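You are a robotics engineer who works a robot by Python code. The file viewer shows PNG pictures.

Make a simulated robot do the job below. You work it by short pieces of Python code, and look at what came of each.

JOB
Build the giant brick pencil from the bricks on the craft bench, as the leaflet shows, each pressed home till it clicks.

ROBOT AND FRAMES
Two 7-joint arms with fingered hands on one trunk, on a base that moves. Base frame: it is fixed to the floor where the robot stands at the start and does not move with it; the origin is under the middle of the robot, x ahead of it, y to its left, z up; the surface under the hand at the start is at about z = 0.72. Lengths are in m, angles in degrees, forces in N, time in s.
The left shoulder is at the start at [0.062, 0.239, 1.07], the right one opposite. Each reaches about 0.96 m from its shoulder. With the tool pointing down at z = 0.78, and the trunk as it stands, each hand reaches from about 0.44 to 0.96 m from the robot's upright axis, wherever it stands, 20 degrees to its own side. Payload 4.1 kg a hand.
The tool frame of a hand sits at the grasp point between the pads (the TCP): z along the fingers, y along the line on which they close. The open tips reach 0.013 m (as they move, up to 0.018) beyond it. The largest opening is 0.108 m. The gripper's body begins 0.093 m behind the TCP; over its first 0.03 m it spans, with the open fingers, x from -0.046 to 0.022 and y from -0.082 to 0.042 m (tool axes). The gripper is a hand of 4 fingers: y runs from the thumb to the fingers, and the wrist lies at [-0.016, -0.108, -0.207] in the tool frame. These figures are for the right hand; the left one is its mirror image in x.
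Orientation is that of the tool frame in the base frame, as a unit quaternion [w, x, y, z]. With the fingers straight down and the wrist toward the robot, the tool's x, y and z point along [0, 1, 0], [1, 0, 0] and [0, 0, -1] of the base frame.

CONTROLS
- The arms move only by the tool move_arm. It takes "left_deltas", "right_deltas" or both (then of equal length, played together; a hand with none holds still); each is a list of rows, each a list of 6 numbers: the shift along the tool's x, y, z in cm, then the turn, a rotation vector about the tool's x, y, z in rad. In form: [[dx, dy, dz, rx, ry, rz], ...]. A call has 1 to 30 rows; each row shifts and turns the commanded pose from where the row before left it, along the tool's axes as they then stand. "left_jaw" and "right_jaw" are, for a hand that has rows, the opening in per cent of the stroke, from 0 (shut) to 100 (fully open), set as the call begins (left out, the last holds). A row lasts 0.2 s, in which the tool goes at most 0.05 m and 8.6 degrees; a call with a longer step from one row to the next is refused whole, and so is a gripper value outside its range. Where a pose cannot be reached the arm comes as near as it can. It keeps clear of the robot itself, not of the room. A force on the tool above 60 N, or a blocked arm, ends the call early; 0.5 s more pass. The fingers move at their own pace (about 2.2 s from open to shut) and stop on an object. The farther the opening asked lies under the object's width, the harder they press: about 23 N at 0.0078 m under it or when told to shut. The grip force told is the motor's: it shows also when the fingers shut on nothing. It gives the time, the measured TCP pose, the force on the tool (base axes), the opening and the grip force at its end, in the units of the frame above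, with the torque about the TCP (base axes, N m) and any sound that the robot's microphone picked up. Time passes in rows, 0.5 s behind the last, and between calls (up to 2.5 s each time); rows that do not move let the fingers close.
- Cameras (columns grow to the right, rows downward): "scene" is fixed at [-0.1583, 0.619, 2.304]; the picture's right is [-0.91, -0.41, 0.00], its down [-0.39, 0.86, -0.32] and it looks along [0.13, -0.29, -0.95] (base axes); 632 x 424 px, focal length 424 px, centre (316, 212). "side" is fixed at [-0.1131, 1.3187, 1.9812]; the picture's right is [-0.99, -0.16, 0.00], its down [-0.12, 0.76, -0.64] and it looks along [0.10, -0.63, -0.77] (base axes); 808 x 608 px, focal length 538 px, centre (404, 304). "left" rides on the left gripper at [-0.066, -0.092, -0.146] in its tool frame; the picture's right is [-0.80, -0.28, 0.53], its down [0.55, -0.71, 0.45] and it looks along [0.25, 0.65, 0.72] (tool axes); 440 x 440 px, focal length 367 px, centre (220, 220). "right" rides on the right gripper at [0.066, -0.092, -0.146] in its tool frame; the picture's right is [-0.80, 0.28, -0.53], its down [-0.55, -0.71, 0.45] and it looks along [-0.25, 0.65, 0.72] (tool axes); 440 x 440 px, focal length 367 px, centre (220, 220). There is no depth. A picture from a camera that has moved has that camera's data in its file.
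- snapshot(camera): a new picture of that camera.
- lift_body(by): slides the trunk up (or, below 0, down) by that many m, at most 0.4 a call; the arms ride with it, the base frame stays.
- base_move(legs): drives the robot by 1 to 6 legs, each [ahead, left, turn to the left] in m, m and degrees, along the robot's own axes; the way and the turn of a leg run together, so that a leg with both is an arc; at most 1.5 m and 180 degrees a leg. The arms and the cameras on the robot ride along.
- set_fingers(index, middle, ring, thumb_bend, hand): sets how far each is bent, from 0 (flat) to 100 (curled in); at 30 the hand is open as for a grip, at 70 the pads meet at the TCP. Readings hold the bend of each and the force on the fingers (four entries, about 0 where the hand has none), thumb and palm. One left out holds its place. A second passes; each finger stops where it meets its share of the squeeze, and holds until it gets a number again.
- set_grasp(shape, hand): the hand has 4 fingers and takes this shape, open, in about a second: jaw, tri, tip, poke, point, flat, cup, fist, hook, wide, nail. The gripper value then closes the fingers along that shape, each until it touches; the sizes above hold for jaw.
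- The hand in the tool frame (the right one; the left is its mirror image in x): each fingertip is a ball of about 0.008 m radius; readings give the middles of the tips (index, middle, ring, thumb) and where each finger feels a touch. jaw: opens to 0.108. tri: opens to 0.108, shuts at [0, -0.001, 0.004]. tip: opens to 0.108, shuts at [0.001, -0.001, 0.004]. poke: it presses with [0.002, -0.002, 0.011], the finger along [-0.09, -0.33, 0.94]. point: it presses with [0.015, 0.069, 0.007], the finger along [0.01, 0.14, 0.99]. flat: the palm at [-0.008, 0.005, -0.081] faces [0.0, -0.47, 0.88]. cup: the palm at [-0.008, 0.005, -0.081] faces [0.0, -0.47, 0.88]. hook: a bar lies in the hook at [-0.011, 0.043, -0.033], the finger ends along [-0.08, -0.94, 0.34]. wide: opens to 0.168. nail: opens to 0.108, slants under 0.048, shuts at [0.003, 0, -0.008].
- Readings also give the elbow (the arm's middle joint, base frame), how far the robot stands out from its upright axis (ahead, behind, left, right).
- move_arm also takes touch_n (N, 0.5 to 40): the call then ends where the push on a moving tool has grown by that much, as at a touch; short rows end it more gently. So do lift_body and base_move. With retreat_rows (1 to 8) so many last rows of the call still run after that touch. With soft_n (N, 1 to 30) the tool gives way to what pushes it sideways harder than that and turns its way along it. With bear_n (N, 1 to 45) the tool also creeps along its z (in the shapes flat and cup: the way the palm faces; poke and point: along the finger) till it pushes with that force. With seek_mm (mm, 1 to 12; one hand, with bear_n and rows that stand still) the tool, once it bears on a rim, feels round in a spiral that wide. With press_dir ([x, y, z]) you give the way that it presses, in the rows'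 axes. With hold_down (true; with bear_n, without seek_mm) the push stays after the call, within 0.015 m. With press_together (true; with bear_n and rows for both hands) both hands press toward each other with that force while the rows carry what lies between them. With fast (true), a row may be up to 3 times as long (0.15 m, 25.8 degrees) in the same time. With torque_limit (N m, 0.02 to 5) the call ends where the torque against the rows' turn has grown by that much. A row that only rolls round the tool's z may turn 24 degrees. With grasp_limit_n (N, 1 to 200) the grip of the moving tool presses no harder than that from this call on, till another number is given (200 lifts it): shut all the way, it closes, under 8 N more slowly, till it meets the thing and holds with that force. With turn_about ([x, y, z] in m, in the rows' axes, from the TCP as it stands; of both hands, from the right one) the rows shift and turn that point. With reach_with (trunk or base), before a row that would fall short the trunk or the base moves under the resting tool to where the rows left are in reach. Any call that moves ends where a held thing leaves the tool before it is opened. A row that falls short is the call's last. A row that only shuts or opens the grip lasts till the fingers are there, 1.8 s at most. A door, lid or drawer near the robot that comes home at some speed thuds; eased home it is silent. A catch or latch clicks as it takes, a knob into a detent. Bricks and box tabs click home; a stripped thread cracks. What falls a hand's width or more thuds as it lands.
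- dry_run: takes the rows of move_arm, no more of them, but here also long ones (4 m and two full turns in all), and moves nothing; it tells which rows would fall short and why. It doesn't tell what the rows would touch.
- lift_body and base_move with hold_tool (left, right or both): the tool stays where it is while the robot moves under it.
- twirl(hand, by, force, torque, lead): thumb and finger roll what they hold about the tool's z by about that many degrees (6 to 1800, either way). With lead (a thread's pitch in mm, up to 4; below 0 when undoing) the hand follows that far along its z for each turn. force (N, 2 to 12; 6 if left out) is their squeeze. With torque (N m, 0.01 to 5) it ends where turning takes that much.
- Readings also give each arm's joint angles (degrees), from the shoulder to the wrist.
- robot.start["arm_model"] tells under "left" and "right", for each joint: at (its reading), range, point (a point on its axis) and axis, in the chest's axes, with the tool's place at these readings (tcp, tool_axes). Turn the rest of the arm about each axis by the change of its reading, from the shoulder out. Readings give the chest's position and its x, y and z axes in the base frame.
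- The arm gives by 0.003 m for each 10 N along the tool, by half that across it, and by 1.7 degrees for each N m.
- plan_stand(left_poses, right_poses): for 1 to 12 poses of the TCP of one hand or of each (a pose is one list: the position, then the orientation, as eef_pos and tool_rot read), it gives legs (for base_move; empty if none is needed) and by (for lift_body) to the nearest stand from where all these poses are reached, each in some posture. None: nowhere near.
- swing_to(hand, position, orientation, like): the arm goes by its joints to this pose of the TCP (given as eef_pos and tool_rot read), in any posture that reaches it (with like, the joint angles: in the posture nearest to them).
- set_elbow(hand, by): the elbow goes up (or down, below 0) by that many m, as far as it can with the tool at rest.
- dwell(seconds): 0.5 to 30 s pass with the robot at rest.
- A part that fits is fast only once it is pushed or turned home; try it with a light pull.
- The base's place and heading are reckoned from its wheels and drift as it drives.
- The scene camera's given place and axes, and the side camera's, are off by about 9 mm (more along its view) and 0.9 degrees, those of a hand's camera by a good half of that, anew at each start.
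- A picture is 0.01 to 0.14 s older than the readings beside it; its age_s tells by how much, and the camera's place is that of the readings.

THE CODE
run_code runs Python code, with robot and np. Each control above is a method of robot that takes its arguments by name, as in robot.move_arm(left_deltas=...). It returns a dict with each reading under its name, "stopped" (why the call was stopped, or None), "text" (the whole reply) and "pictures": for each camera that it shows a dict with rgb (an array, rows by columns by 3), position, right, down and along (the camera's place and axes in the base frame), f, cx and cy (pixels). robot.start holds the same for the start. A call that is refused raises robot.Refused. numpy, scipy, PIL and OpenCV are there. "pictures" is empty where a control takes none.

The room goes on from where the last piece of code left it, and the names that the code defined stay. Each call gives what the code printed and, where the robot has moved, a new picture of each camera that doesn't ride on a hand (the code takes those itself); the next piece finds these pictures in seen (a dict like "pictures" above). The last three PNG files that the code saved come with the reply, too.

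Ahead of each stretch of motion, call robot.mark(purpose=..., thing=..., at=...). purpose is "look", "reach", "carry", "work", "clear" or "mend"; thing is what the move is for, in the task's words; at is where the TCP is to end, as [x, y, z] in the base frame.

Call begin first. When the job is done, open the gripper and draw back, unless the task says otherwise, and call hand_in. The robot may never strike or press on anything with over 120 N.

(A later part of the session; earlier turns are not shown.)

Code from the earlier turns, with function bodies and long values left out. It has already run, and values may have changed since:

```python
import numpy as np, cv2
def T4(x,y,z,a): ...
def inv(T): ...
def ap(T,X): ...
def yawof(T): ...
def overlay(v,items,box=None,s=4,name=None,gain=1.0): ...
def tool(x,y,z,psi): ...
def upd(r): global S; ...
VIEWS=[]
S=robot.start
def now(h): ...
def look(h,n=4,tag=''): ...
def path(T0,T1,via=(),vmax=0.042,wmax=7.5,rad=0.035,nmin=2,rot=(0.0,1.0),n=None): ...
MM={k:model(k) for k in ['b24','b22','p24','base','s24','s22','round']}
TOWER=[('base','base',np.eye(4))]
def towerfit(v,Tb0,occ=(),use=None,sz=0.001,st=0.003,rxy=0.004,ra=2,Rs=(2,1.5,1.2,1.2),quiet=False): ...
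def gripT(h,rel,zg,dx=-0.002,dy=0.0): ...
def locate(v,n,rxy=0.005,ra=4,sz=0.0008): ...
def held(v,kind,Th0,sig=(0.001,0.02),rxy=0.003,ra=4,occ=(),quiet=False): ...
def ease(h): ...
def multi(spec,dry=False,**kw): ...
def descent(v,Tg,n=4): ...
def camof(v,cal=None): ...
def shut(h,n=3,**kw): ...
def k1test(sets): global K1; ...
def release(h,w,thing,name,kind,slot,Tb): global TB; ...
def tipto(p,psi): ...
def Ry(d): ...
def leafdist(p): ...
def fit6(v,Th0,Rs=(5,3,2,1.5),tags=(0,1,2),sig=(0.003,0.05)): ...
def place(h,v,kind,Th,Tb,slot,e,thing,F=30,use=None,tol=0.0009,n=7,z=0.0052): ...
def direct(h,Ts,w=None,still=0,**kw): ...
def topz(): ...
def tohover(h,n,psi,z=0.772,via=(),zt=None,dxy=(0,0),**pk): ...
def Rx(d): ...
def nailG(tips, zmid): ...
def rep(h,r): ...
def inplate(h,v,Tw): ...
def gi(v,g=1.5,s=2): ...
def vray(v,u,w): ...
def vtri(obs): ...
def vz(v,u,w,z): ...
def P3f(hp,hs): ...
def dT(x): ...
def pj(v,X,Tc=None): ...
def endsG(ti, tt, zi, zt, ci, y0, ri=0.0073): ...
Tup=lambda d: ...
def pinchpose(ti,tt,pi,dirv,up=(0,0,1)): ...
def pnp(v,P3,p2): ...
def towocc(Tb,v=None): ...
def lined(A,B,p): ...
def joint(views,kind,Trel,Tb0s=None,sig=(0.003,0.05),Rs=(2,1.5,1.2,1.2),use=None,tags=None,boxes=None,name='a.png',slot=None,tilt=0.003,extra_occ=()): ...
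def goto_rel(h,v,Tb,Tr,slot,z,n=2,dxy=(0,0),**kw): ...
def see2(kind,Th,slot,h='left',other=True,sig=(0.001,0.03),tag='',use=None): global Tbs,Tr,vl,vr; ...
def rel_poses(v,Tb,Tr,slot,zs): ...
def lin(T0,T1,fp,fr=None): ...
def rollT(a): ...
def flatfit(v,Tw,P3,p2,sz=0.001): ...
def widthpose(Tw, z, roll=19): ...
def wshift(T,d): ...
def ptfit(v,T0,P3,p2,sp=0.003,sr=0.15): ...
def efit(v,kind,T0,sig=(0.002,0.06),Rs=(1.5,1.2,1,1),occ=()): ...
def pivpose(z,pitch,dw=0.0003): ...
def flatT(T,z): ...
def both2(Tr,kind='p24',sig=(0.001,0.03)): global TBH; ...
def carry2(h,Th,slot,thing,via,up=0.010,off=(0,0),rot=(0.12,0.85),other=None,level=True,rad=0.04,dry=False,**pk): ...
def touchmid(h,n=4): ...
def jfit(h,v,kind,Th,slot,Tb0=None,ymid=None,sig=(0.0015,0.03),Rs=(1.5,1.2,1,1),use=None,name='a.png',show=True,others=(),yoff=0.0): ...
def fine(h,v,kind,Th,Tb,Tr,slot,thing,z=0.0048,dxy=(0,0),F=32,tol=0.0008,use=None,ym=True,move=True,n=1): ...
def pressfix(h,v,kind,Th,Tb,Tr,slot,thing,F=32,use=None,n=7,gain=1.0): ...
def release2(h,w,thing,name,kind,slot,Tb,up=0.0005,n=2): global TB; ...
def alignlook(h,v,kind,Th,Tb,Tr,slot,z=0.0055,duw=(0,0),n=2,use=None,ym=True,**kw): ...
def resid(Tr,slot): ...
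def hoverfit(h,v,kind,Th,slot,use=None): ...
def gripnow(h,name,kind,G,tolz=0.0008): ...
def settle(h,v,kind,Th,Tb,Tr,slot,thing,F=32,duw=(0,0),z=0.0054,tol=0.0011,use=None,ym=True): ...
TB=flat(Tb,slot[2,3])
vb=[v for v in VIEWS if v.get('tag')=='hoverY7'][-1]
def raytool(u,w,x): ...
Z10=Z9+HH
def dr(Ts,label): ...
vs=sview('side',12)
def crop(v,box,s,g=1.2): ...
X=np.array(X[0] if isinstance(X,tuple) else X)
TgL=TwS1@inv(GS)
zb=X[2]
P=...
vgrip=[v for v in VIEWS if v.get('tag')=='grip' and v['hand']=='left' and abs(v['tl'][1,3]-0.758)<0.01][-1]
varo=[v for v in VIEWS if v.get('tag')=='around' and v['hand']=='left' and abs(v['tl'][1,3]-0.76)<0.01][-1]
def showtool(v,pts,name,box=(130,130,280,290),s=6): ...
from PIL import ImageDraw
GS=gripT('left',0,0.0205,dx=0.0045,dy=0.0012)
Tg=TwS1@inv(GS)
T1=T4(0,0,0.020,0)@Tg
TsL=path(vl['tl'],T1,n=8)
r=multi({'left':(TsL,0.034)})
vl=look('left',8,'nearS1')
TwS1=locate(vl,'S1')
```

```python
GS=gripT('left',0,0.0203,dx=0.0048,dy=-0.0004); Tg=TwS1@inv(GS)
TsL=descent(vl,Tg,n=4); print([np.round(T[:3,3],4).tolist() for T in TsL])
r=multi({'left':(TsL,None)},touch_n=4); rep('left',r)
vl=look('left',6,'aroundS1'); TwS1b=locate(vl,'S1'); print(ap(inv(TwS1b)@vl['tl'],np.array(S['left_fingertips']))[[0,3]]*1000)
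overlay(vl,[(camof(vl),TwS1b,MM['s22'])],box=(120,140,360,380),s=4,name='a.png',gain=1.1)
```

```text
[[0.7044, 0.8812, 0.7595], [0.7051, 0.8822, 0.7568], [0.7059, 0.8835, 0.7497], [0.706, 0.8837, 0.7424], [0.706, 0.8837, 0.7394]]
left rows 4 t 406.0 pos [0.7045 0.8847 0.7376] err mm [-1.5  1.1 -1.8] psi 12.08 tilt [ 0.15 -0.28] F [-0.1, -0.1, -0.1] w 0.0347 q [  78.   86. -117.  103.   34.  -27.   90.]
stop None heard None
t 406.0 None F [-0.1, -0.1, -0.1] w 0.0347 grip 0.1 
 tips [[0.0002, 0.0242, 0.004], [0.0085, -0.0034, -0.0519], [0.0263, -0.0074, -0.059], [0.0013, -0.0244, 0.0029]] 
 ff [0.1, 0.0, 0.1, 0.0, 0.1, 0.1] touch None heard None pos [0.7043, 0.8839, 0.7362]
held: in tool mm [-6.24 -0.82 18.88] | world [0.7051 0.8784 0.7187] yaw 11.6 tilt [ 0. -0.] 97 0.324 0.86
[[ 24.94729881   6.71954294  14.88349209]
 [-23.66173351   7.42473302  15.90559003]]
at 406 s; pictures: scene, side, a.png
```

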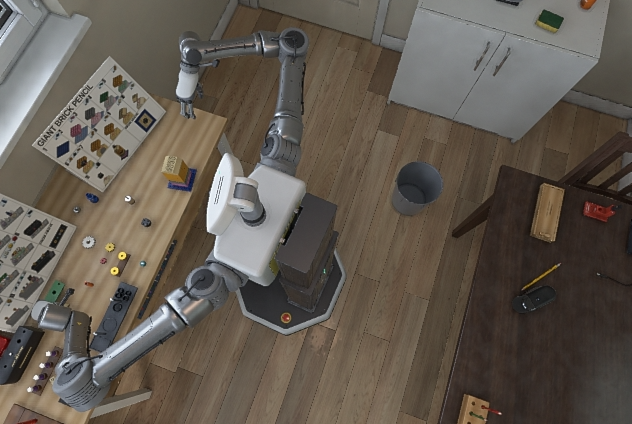

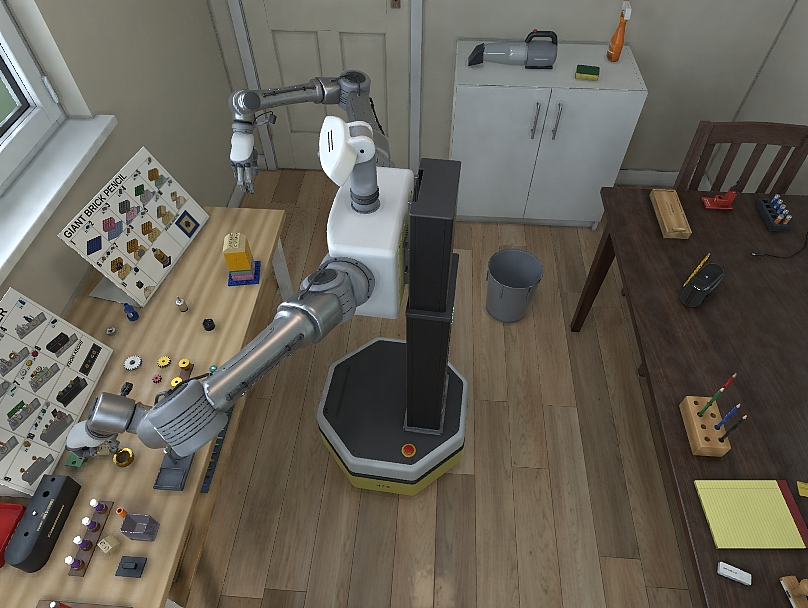

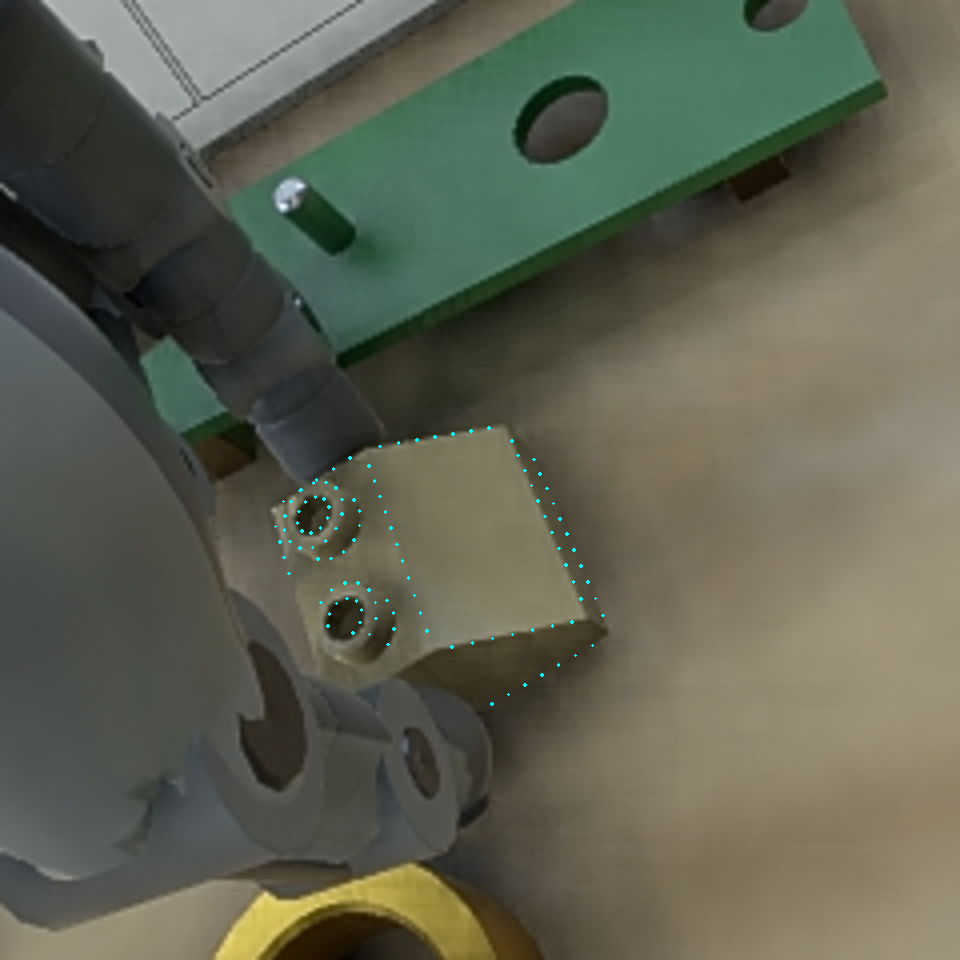

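```python
r=upd(robot.move_arm(left_deltas=[[-0.38,-0.08,0.03,0,0,0]])); rep('left',r)
vl=shut('left',n=4); rep('left',S)
vl=look('left',6,'gripS1'); ThL=held(vl,'s22',gripT('left',0,0.0187,dx=0.0025),sig=(0.0015,0.02),rxy=0.004,ra=5); inplate('left',vl,vl['tl']@ThL)
overlay(vl,[(camof(vl),vl['tl']@ThL,MM['s22'])],box=(120,140,360,380),s=4,name='a.png',gain=1.1)
```

```text
t 406.5 None F [-0.1, -0.7, -0.7] w 0.0347 grip 0.1 
 tips [[0.0002, 0.0242, 0.004], [0.0085, -0.0034, -0.0519], [0.0263, -0.0074, -0.059], [0.0013, -0.0244, 0.0029]] 
 ff [0.1, 0.1, 0.0, 0.0, 0.1, 0.1] touch None heard None pos [0.7047, 0.8791, 0.737]
shut: t 408.4 w 0.0309 forces [20.2, 0.0, 0.0, 0.0, 20.2, 0.0] F [-1.0, 0.5, 1.0] touch [[-0.01, 0.0149, 0.0041], None, None, [-0.0003, -0.0156, 0.0039]] None
t 408.4 None F [-1.0, 0.5, 1.0] w 0.0309 grip 23.1 
 tips [[-0.0112, 0.0191, 0.0039], [0.0087, -0.0031, -0.0618], [0.0263, -0.0062, -0.0696], [0.0011, -0.0199, 0.0012]] 
 ff [20.2, 0.0, 0.0, 0.0, 20.2, 0.0] touch [[-0.01, 0.0149, 0.0041], None, None, [-0.0003, -0.0156, 0.0039]] heard None pos [0.7047, 0.8795, 0.7374]
held: in tool mm [-5.74  0.2  18.94] | world [0.707  0.8752 0.7199] yaw 10.25 tilt [-0.17  0.3 ] 41 0.422 0.71
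tips in plate [[19.0, -4.9, 15.1], [-3.9, 14.1, 80.8], [-20.3, 6.2, 17.7]]
touch in plate [[14.8, -3.8, 14.9], [-16.0, 4.9, 15.0]]
at 408 s; pictures: scene, side, a.png
```

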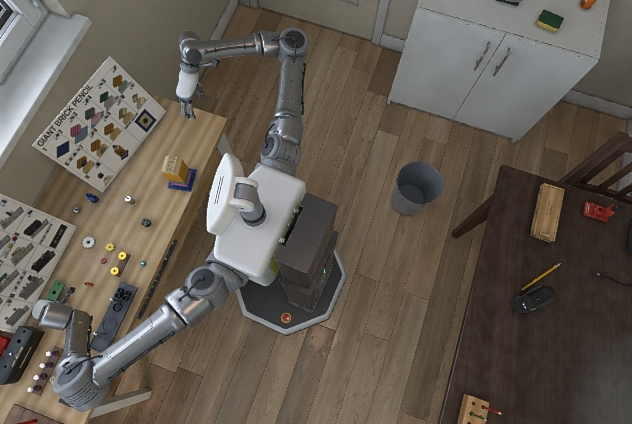

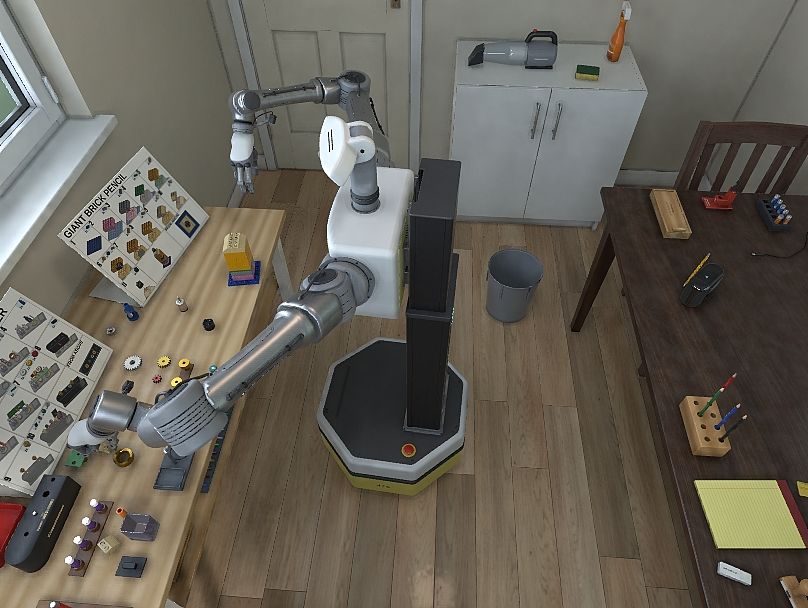

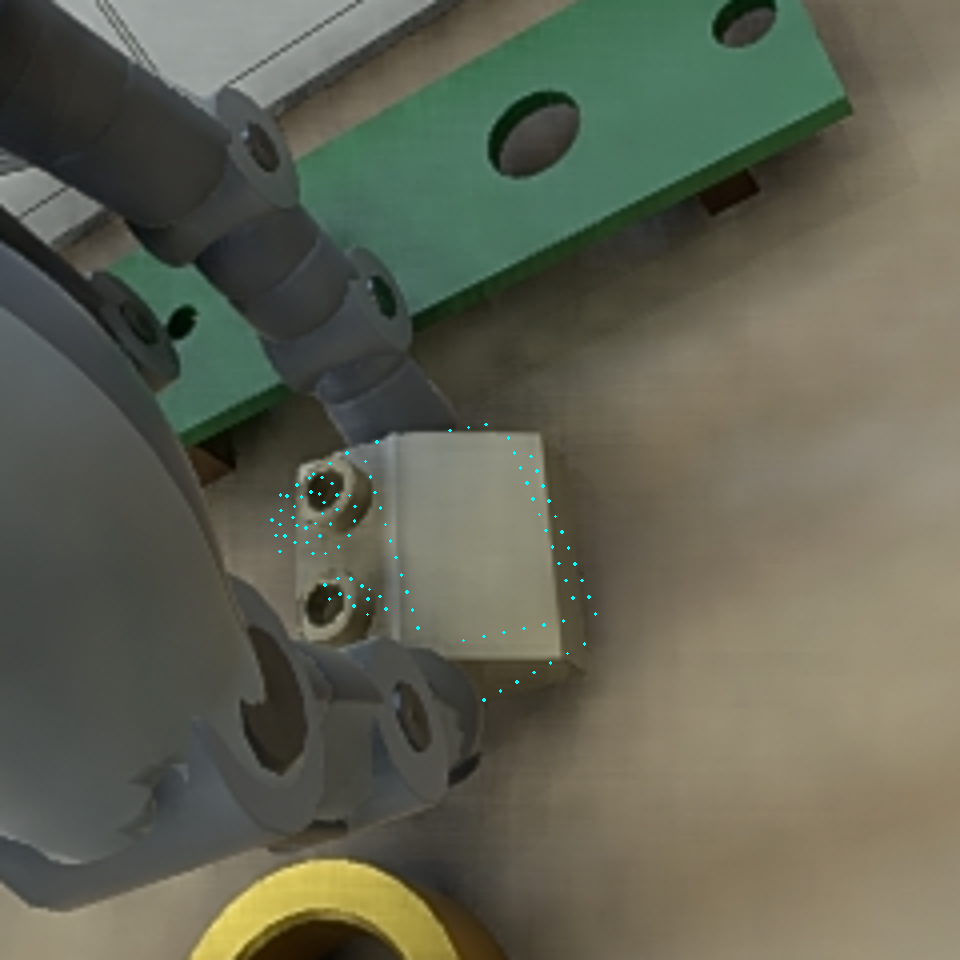

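```python
G0=gripT('left',0,0.0187,dx=0.006)
best=None
for a in (-24,-16,-8,8,16,24):
    Th=held(vl,'s22',G0@T4(0,0,0,a),sig=(0.0015,0.03),rxy=0.005,ra=4)
Th=held(vl,'s22',G0@T4(0,0,0,-16),sig=(0.0015,0.05),rxy=0.005,ra=6)
inplate('left',vl,vl['tl']@Th)
overlay(vl,[(camof(vl),vl['tl']@Th,MM['s22'])],box=(160,210,300,340),s=7,name='a.png',gain=1.2)
```

```text
held: in tool mm [-6.49  0.22 19.82] | world [0.7072 0.8745 0.719 ] yaw -5.29 tilt [0.52 1.55] 88 0.24 0.89
held: in tool mm [-6.48  0.22 19.83] | world [0.7072 0.8745 0.719 ] yaw -5.25 tilt [0.52 1.53] 88 0.237 0.89
held: in tool mm [-6.49  0.14 19.74] | world [0.7071 0.8745 0.7191] yaw -5.17 tilt [0.6  1.49] 88 0.251 0.89
held: in tool mm [-10.05   2.89  18.9 ] | world [0.7105 0.8716 0.7199] yaw 19.49 tilt [-0.11 -0.21] 58 0.263 0.83
held: in tool mm [-10.46   3.26  18.8 ] | world [0.711  0.8713 0.72  ] yaw 23.58 tilt [ 0.42 -0.29] 55 0.35 0.73
held: in tool mm [-9.51  4.15 18.36] | world [0.7117 0.8724 0.7205] yaw 32.59 tilt [-1.06  0.  ] 37 0.411 0.68
held: in tool mm [-6.57  0.12 19.78] | world [0.7071 0.8744 0.719 ] yaw -5.27 tilt [0.71 1.89] 89 0.257 0.88
tips in plate [[19.3, 0.7, 16.2], [-8.7, 11.0, 81.9], [-21.6, 0.8, 18.3]]
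touch in plate [[14.9, 0.6, 15.9], [-17.1, 0.8, 15.7]]
at 408 s; pictures: a.png
```

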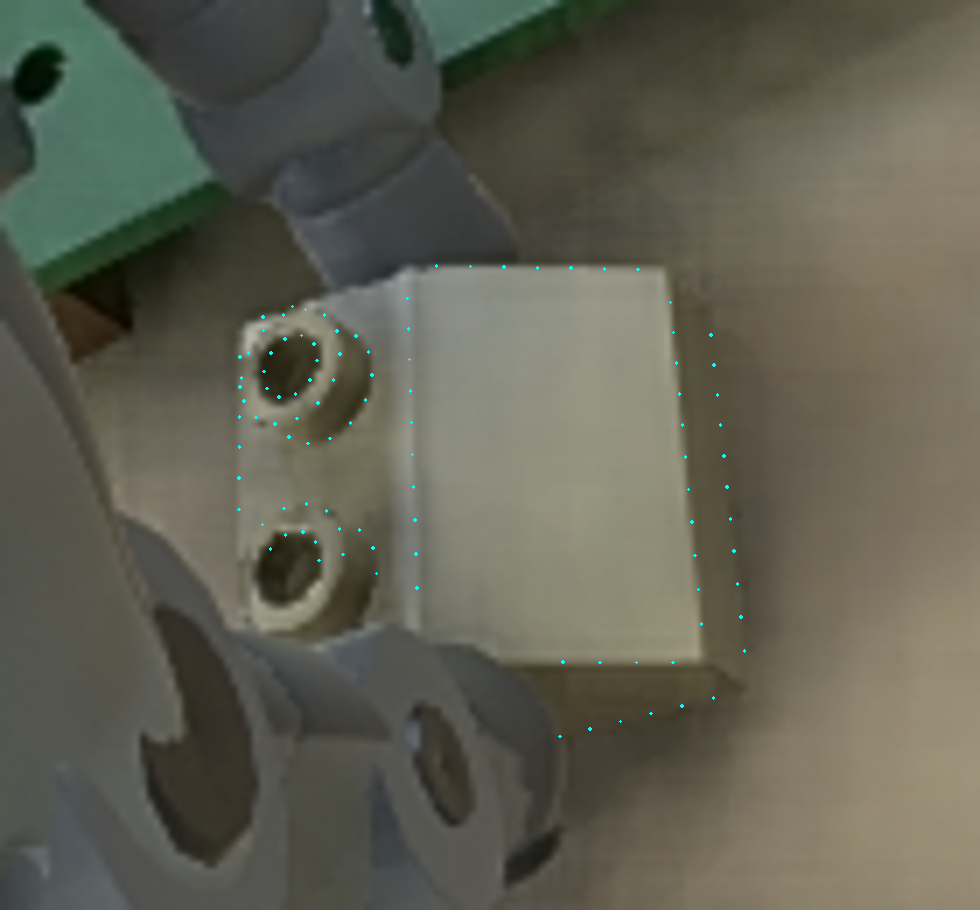

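```python
ThL=Th@T4(0,0,0,0); Tw=vl['tl']@ThL; ThL=inv(vl['tl'])@T4(Tw[0,3],Tw[1,3],0.7192,yawof(Tw))
slot=T4(0,-0.016,Z10,0)
T0=now('left')
via=[[T0[0,3]-0.003,T0[1,3]-0.002,0.775],[0.715,0.76,0.782],[0.725,0.66,0.785],[0.70,0.54,0.80],[0.645,0.44,0.84],[0.575,0.33,0.912]]
carry2('left',ThL,slot,'tan 2x2 slope (step 10, first)',via,up=0.009,rad=0.035,dry=True,vmax=0.03,rot=(0.3,0.85))
```

```text
[[0.706, 0.881, 0.739, 12], [0.705, 0.88, 0.749, 12], [0.704, 0.868, 0.77, 12], [0.707, 0.84, 0.777, 12], [0.71, 0.81, 0.779, 12], [0.713, 0.781, 0.781, 12], [0.716, 0.751, 0.782, 12], [0.719, 0.722, 0.783, 12], [0.722, 0.692, 0.784, 12], [0.722, 0.663, 0.786, 13], [0.719, 0.633, 0.788, 15], [0.713, 0.604, 0.792, 17], [0.707, 0.575, 0.796, 18], [0.7, 0.547, 0.8, 20], [0.689, 0.521, 0.808, 21], [0.676, 0.496, 0.818, 23], [0.662, 0.471, 0.827, 24], [0.649, 0.447, 0.838, 26], [0.635, 0.424, 0.851, 27], [0.621, 0.402, 0.865, 29], [0.607, 0.38, 0.879, 30], [0.593, 0.358, 0.894, 32], [0.581, 0.334, 0.906, 33], [0.573, 0.306, 0.911, 33], [0.57, 0.277, 0.912, 33], [0.568, 0.253, 0.905, 33], [0.568, 0.25, 0.896, 33]]
every row is in reach
left fingertips at the last pose, as now bent (base frame): [[0.586, 0.25, 0.892], [0.557, 0.255, 0.957], [0.545, 0.269, 0.965], [0.547, 0.239, 0.893]]
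at 408 s; pictures: scene, side
```

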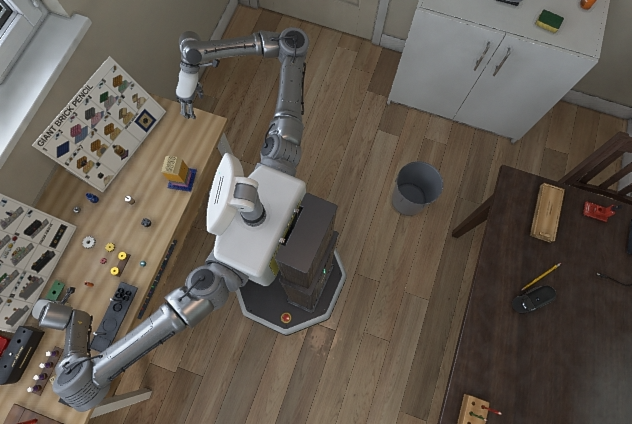

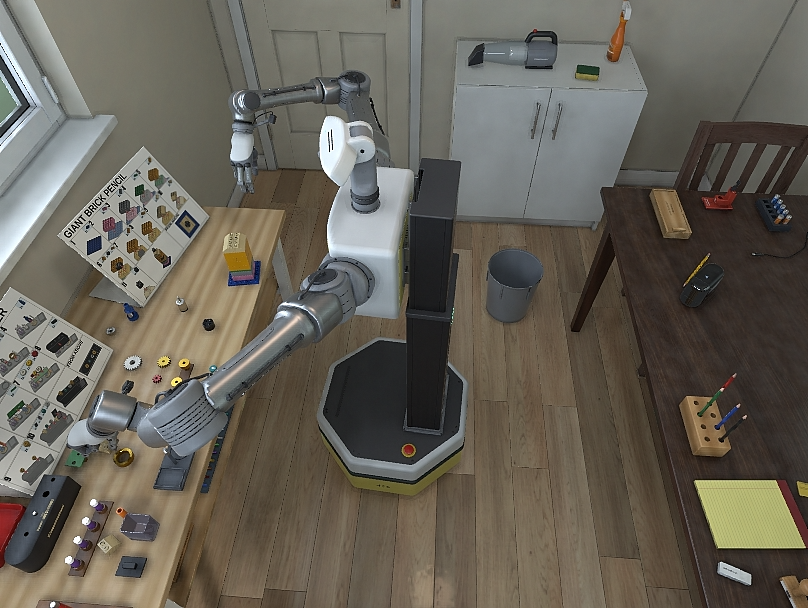

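```python
robot.mark(purpose='carry',thing='tan 2x2 slope (step 10, first)',at=[float(x) for x in (TB@slot@inv(ThL))[:3,3]])
Ts=path(T0,tool(0.722,0.73,0.778,13),via=[[T0[0,3]-0.003,T0[1,3]-0.002,0.775]],rad=0.025,vmax=0.028)
r=multi({'left':(Ts,None)}); rep('left',r)
vl=look('left',6,'liftS1'); Th=held(vl,'s22',ThL,sig=(0.002,0.1),rxy=0.005,ra=8); inplate('left',vl,vl['tl']@Th)
overlay(vl,[(camof(vl),vl['tl']@Th,MM['s22'])],box=(160,210,300,340),s=7,name='a.png',gain=1.2)
```

```text
left rows 8 t 411.3 pos [0.7199 0.7295 0.7765] err mm [-2.1 -0.5 -1.5] psi 12.76 tilt [-0.25 -0.33] F [-0.7, 0.1, -0.1] w 0.0257 q [  87.   76. -115.  116.   37.  -47.  100.]
stop None heard None
t 411.3 None F [-0.7, 0.1, -0.1] w 0.0257 grip 23.2 
 tips [[-0.0004, 0.021, 0.0035], [0.0085, -0.0022, -0.0629], [0.0272, -0.0039, -0.0713], [0.0011, -0.0199, 0.0012]] 
 ff [21.4, 0.1, 0.0, 0.0, 21.4, 0.0] touch [[-0.0005, 0.0168, 0.0039], None, None, [0.0014, -0.0148, 0.0031]] heard None pos [0.7185, 0.7288, 0.7764]
held: in tool mm [-3.27 -0.42 19.21] | world [0.7201 0.7261 0.7573] yaw 1.39 tilt [0.1  1.46] 42 0.294 0.81
tips in plate [[20.5, 6.7, 15.8], [-3.9, 9.6, 82.3], [-19.9, 0.1, 18.1]]
touch in plate [[16.4, 5.8, 15.4], [-15.0, 1.4, 16.2]]
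at 411 s; pictures: scene, side, a.png
```

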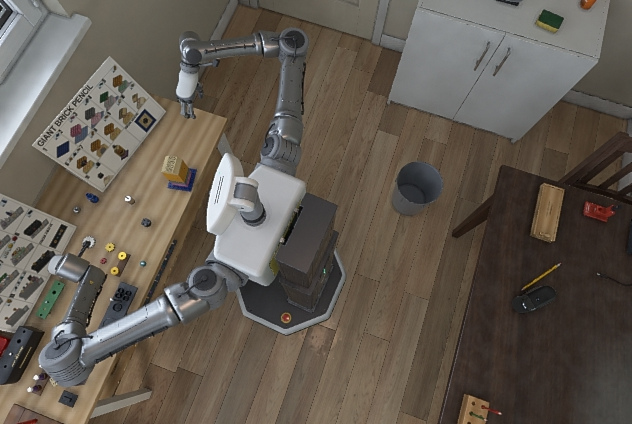

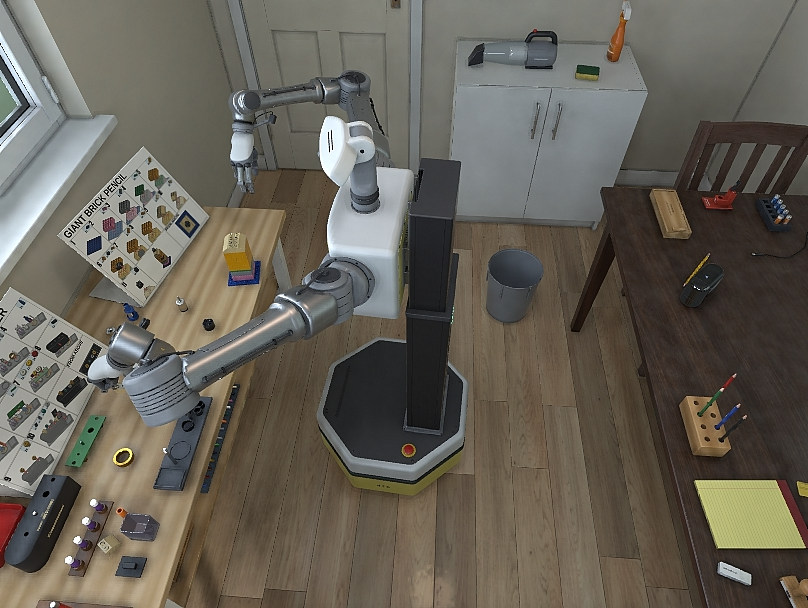

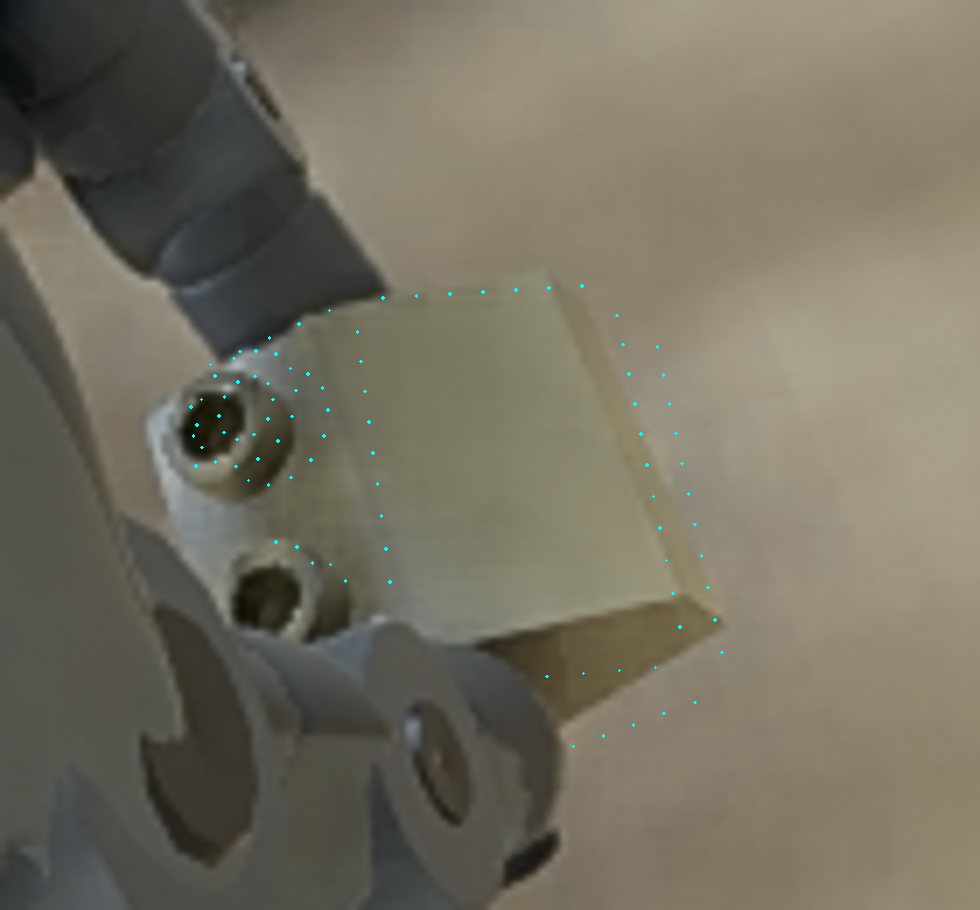

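```python
Th=held(vl,'s22',gripT('left',0,0.0195,dx=0.001),sig=(0.002,0.1),rxy=0.005,ra=6); inplate('left',vl,vl['tl']@Th)
overlay(vl,[(camof(vl),vl['tl']@Th,MM['s22'])],box=(160,210,300,340),s=7,name='a.png',gain=1.2)
```

```text
held: in tool mm [-1.16  1.64 20.04] | world [0.7217 0.7286 0.7564] yaw 12.83 tilt [1.17 1.09] 71 0.167 0.94
tips in plate [[19.1, 0.6, 16.9], [-5.4, 8.9, 82.9], [-21.9, 2.1, 18.5]]
touch in plate [[14.9, 0.5, 16.4], [-16.7, 2.4, 16.7]]
at 411 s; pictures: a.png
```

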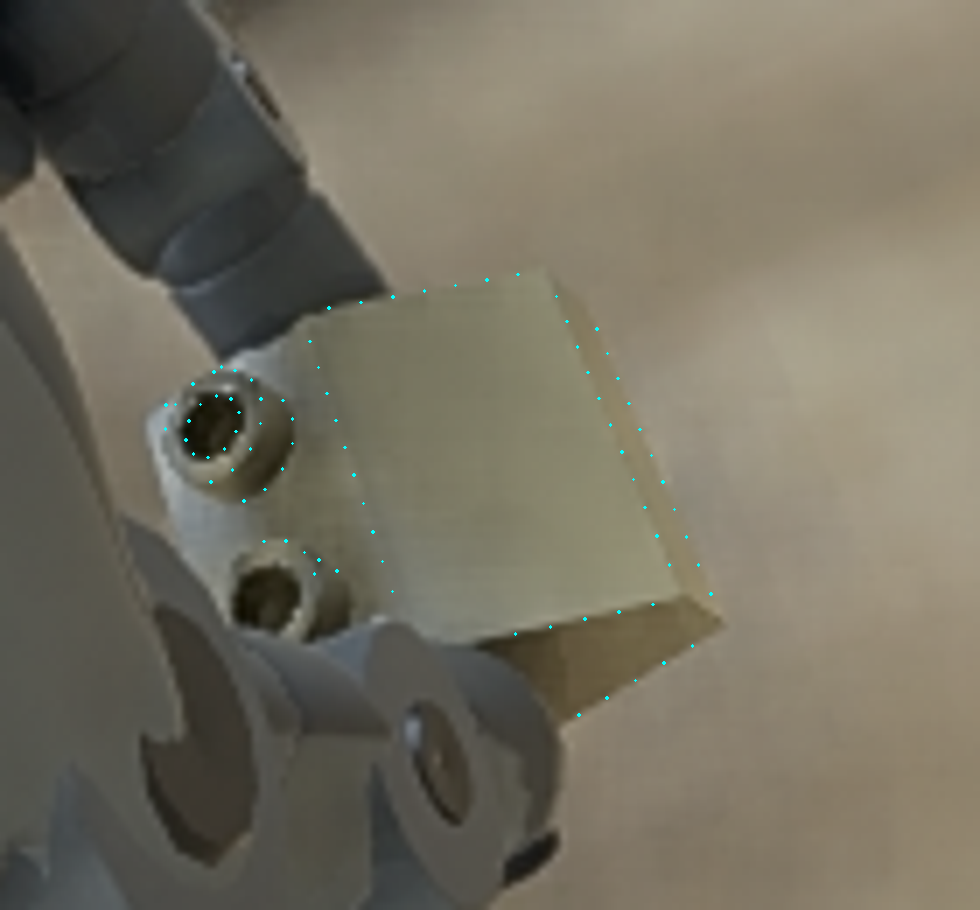

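```python
ThL=Th
via=[[0.722,0.66,0.782],[0.70,0.54,0.797],[0.645,0.44,0.838],[0.575,0.33,0.912]]
vl=carry2('left',ThL,slot,'tan 2x2 slope (step 10, first)',via,up=0.009,rad=0.035,vmax=0.03,rot=(0.2,0.85))
ThL=held(vl,'s22',ThL,sig=(0.002,0.06),rxy=0.004,ra=8)
ThL,Tb,Tr=hoverfit('left',vl,'s22',ThL,slot); inplate('left',vl,Tb@Tr)
```

```text
[[0.72, 0.729, 0.776, 13], [0.72, 0.72, 0.777, 13], [0.721, 0.695, 0.779, 13], [0.721, 0.667, 0.782, 13], [0.718, 0.639, 0.785, 13], [0.713, 0.611, 0.788, 13], [0.708, 0.583, 0.792, 13], [0.702, 0.555, 0.796, 13], [0.693, 0.529, 0.802, 13], [0.681, 0.505, 0.811, 14], [0.668, 0.481, 0.821, 14], [0.655, 0.458, 0.831, 14], [0.642, 0.435, 0.842, 14], [0.628, 0.414, 0.856, 15], [0.615, 0.393, 0.87, 15], [0.602, 0.372, 0.884, 15], [0.588, 0.351, 0.898, 15], [0.578, 0.327, 0.908, 15], [0.573, 0.299, 0.912, 15], [0.571, 0.27, 0.912, 15], [0.57, 0.247, 0.906, 15], [0.569, 0.245, 0.896, 15]]
left rows 21 t 415.9 pos [0.5695 0.2438 0.8932] err mm [ 0.1 -1.  -3.1] psi 15.22 tilt [1.05 1.28] F [0.6, 0.2, 0.9] w 0.0258 q [111.  19. -93. 120.  73. -92. 139.]
stop None heard None
ff [21.2, 0.1, 0.1, 0.0, 21.2, 0.1]
held: in tool mm [-1.68  1.42 19.73] | world [0.5716 0.243  0.8735] yaw 15.57 tilt [ 0.03 -1.45] 72 0.303 0.78
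held: in tool mm [-1.68  1.4  19.7 ] | world [0.5716 0.243  0.8735] yaw 15.62 tilt [ 0.05 -1.51] 73 0.329 0.75
tower top [0.5652 0.2603 0.866 ] dz mm -1.33 yaw 15.46 tilt [0.12 0.11] 979 0.283 0.82
brick vs its place: mm [ 1.52 -2.39  7.55] deg [ 1.55 -0.49  0.16]
in tool [-2.1  0.5 18.4] | tower [0.5651 0.2601 0.7183] 15.42 | du,dw,dz [ 0.43 -3.03  9.21] deg [ 1.94 -0.35  0.52] 1088 0.247 0.85
in tool [-2.1  0.6 18.6] | tower [0.5651 0.2601 0.7183] 15.42 | du,dw,dz [ 0.53 -2.99  9.14] deg [ 2.02 -0.24  0.55] 1090 0.25 0.85
t 415.9 None F [0.6, 0.2, 0.9] w 0.0258 grip 23.0 
 tips [[-0.0004, 0.021, 0.0035], [0.0085, -0.0022, -0.0629], [0.0272, -0.0039, -0.0713], [0.0011, -0.02, 0.0024]] 
 ff [21.2, 0.1, 0.1, 0.0, 21.2, 0.1] touch [[0.0001, 0.017, 0.0043], None, None, [0.0013, -0.014, 0.0035]] heard None pos [0.5702, 0.2426, 0.8921]
tips in plate [[20.2, 1.7, 15.3], [-4.2, 11.9, 81.1], [-20.8, 3.7, 15.6]]
touch in plate [[16.2, 2.3, 14.4], [-14.8, 3.8, 14.6]]
at 416 s; pictures: scene, side, a.png
```

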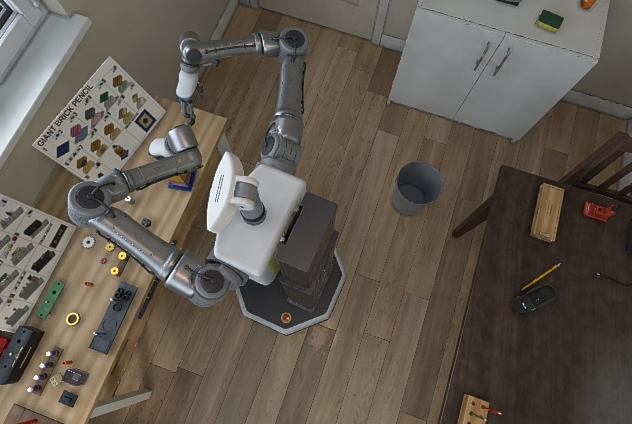

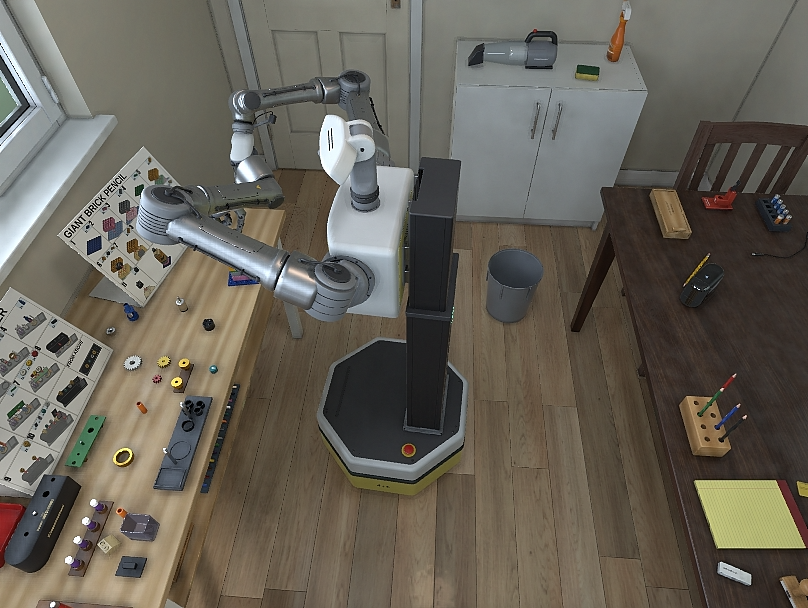

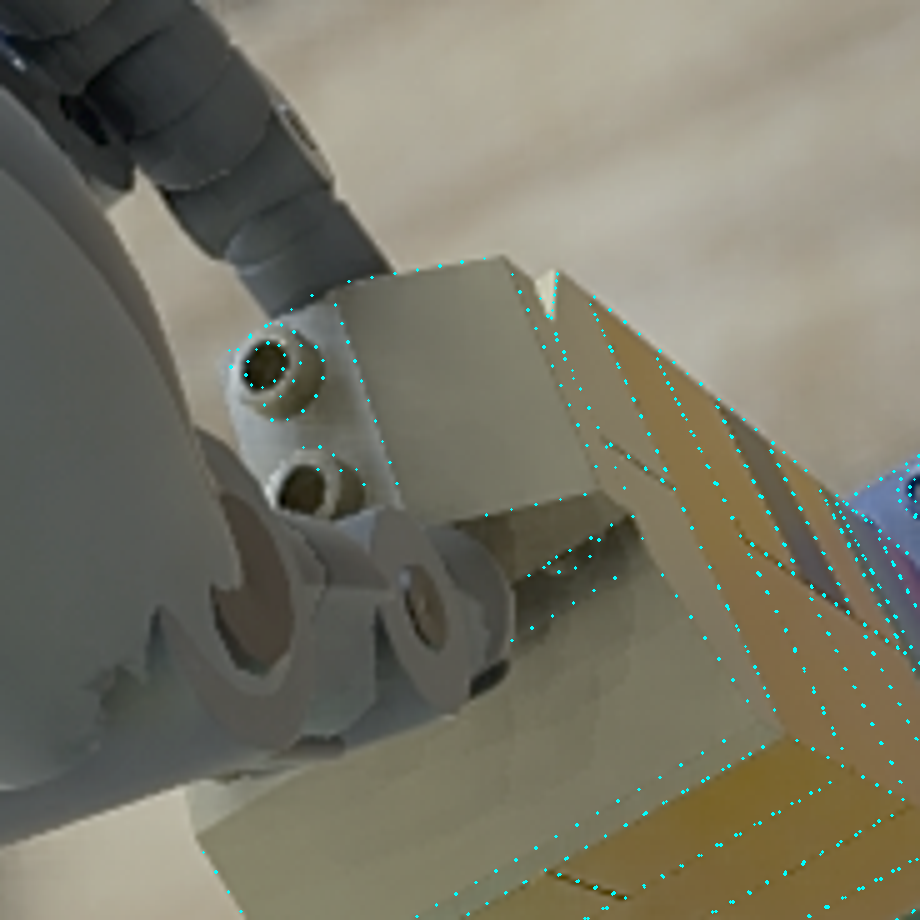

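```python
vr=look('right',10,'side10')
Tbr,its=towerfit(vr,Tb,[(MM['s22'],Tb@Tr)],rxy=0.008,ra=2,sz=0.003)
c=pj(vr,(Tb@Tr)[None,:3,3])[0]; print(c)
overlay(vr,its+[(camof(vr),Tbr@Tr,MM['s22'])],box=(int(c[0]-70),int(c[1]-50),int(c[0]+70),int(c[1]+110)),s=6,name='b.png',gain=1.2)
```

```text
tower top [0.5687 0.2623 0.8652] dz mm -0.3 yaw 15.04 tilt [0.08 0.17] 848 0.321 0.77
[276.84232776 108.55727089]
at 416 s; pictures: b.png
```

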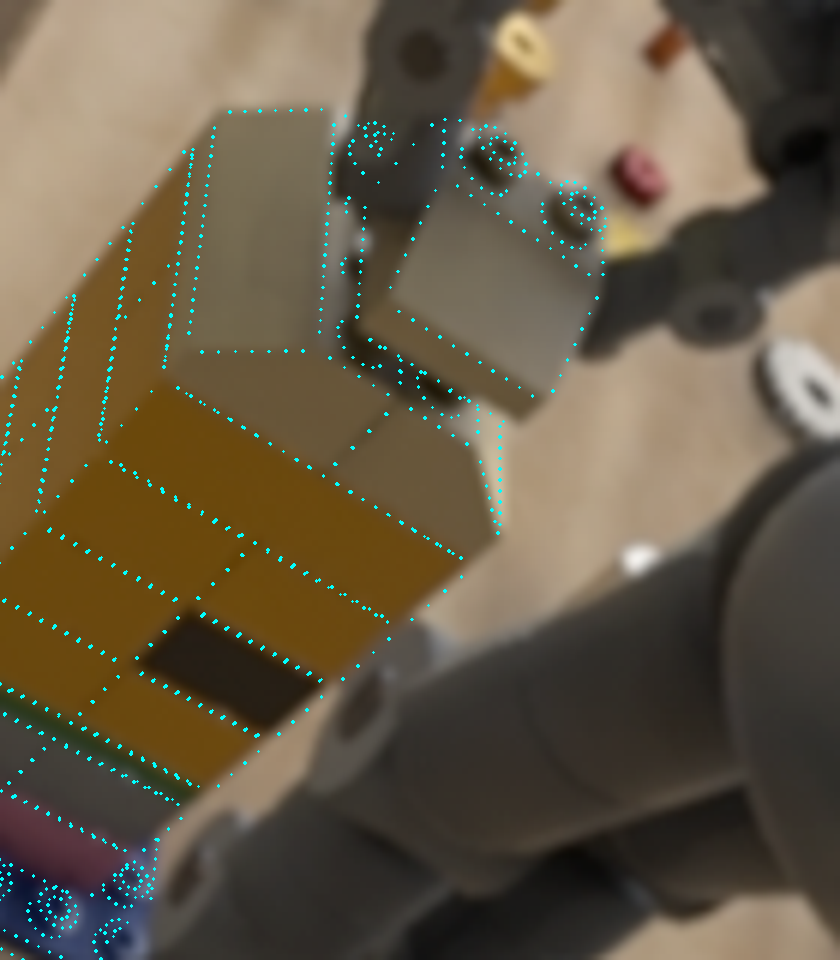

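```python
UT=None
def fit2(v,kind,Th,Tb,slot,sig=(0.0015,0.03),ym=None,name='a.png',Rs=(1.5,1.2,1,1)):
    global TBR
    w=look('right',8,'second view')
    Tb0=towerfit(v,Tb,[(MM[kind],v['tl']@Th)],rxy=0.004,quiet=True)[0]; Tr=inv(Tb0)@v['tl']@Th
    TBR=towerfit(w,TBR,[(MM[kind],TBR@Tr)],rxy=0.005,ra=2,sz=0.002,quiet=True)[0]
    Th,Tb,Tr=jfit('left',v,kind,Th,slot,Tb0=Tb0,ymid=ym,sig=sig,Rs=Rs,others=[(w,TBR)],name=name)
    c=pj(w,(TBR@Tr)[None,:3,3])[0]
    its=[(camof(w),TBR@t[2],MM[t[1]],[(MM[p[1]],TBR@p[2]) for p in TOWER if p is not t]+[(MM[kind],TBR@Tr)]) for t in TOWER[-6:]]
    overlay(w,its+[(camof(w),TBR@Tr,MM[kind],[(MM[p[1]],TBR@p[2]) for p in TOWER])],box=(int(c[0]-55),int(c[1]-45),int(c[0]+55),int(c[1]+55)),s=8,name='c.png',gain=1.3)
    return Th,Tb,Tr
TBR=Tbr
ThL,Tb,Tr=fit2(vl,'s22',ThL,Tb,slot,Rs=(2,1.5,1.2,1,1))
r=goto_rel('left',vl,Tb,Tr,T4(0,-0.0003,0,0)@slot,0.0052,n=2)
vl=look('left',6,'aligned'); ThL,Tb,Tr=fit2(vl,'s22',ThL,Tb,slot); rep('left',S)
```

```text
in tool [-2.2  0.3 17.8] | tower [0.5651 0.2602 0.7179] 15.4 | du,dw,dz [ 0.08 -3.29 10.24] deg [ 2.28 -0.5   0.68] 2092 0.277 0.83
left rows 2 t 417.6 pos [0.5678 0.2493 0.8892] psi 14.8 F [0.2, 0.3, -0.6] w 0.0258 stop None heard None
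in tool [-2.3  0.1 17.6] | tower [0.5652 0.2618 0.7185] 15.16 | du,dw,dz [-1.05  0.12  5.9 ] deg [-0.09  0.21  0.49] 2030 0.278 0.84
t 417.6 None F [0.2, 0.3, -0.6] w 0.0258 grip 23.0 
 tips [[-0.0004, 0.021, 0.0035], [0.0085, -0.0022, -0.0629], [0.0272, -0.0039, -0.0713], [0.0011, -0.02, 0.0024]] 
 ff [21.2, 0.1, 0.0, 0.0, 21.2, 0.1] touch [[0.0006, 0.017, 0.004], None, None, [0.0008, -0.0147, 0.0033]] heard None pos [0.568, 0.2482, 0.8881]
at 418 s; pictures: scene, side, a.png, c.png
```

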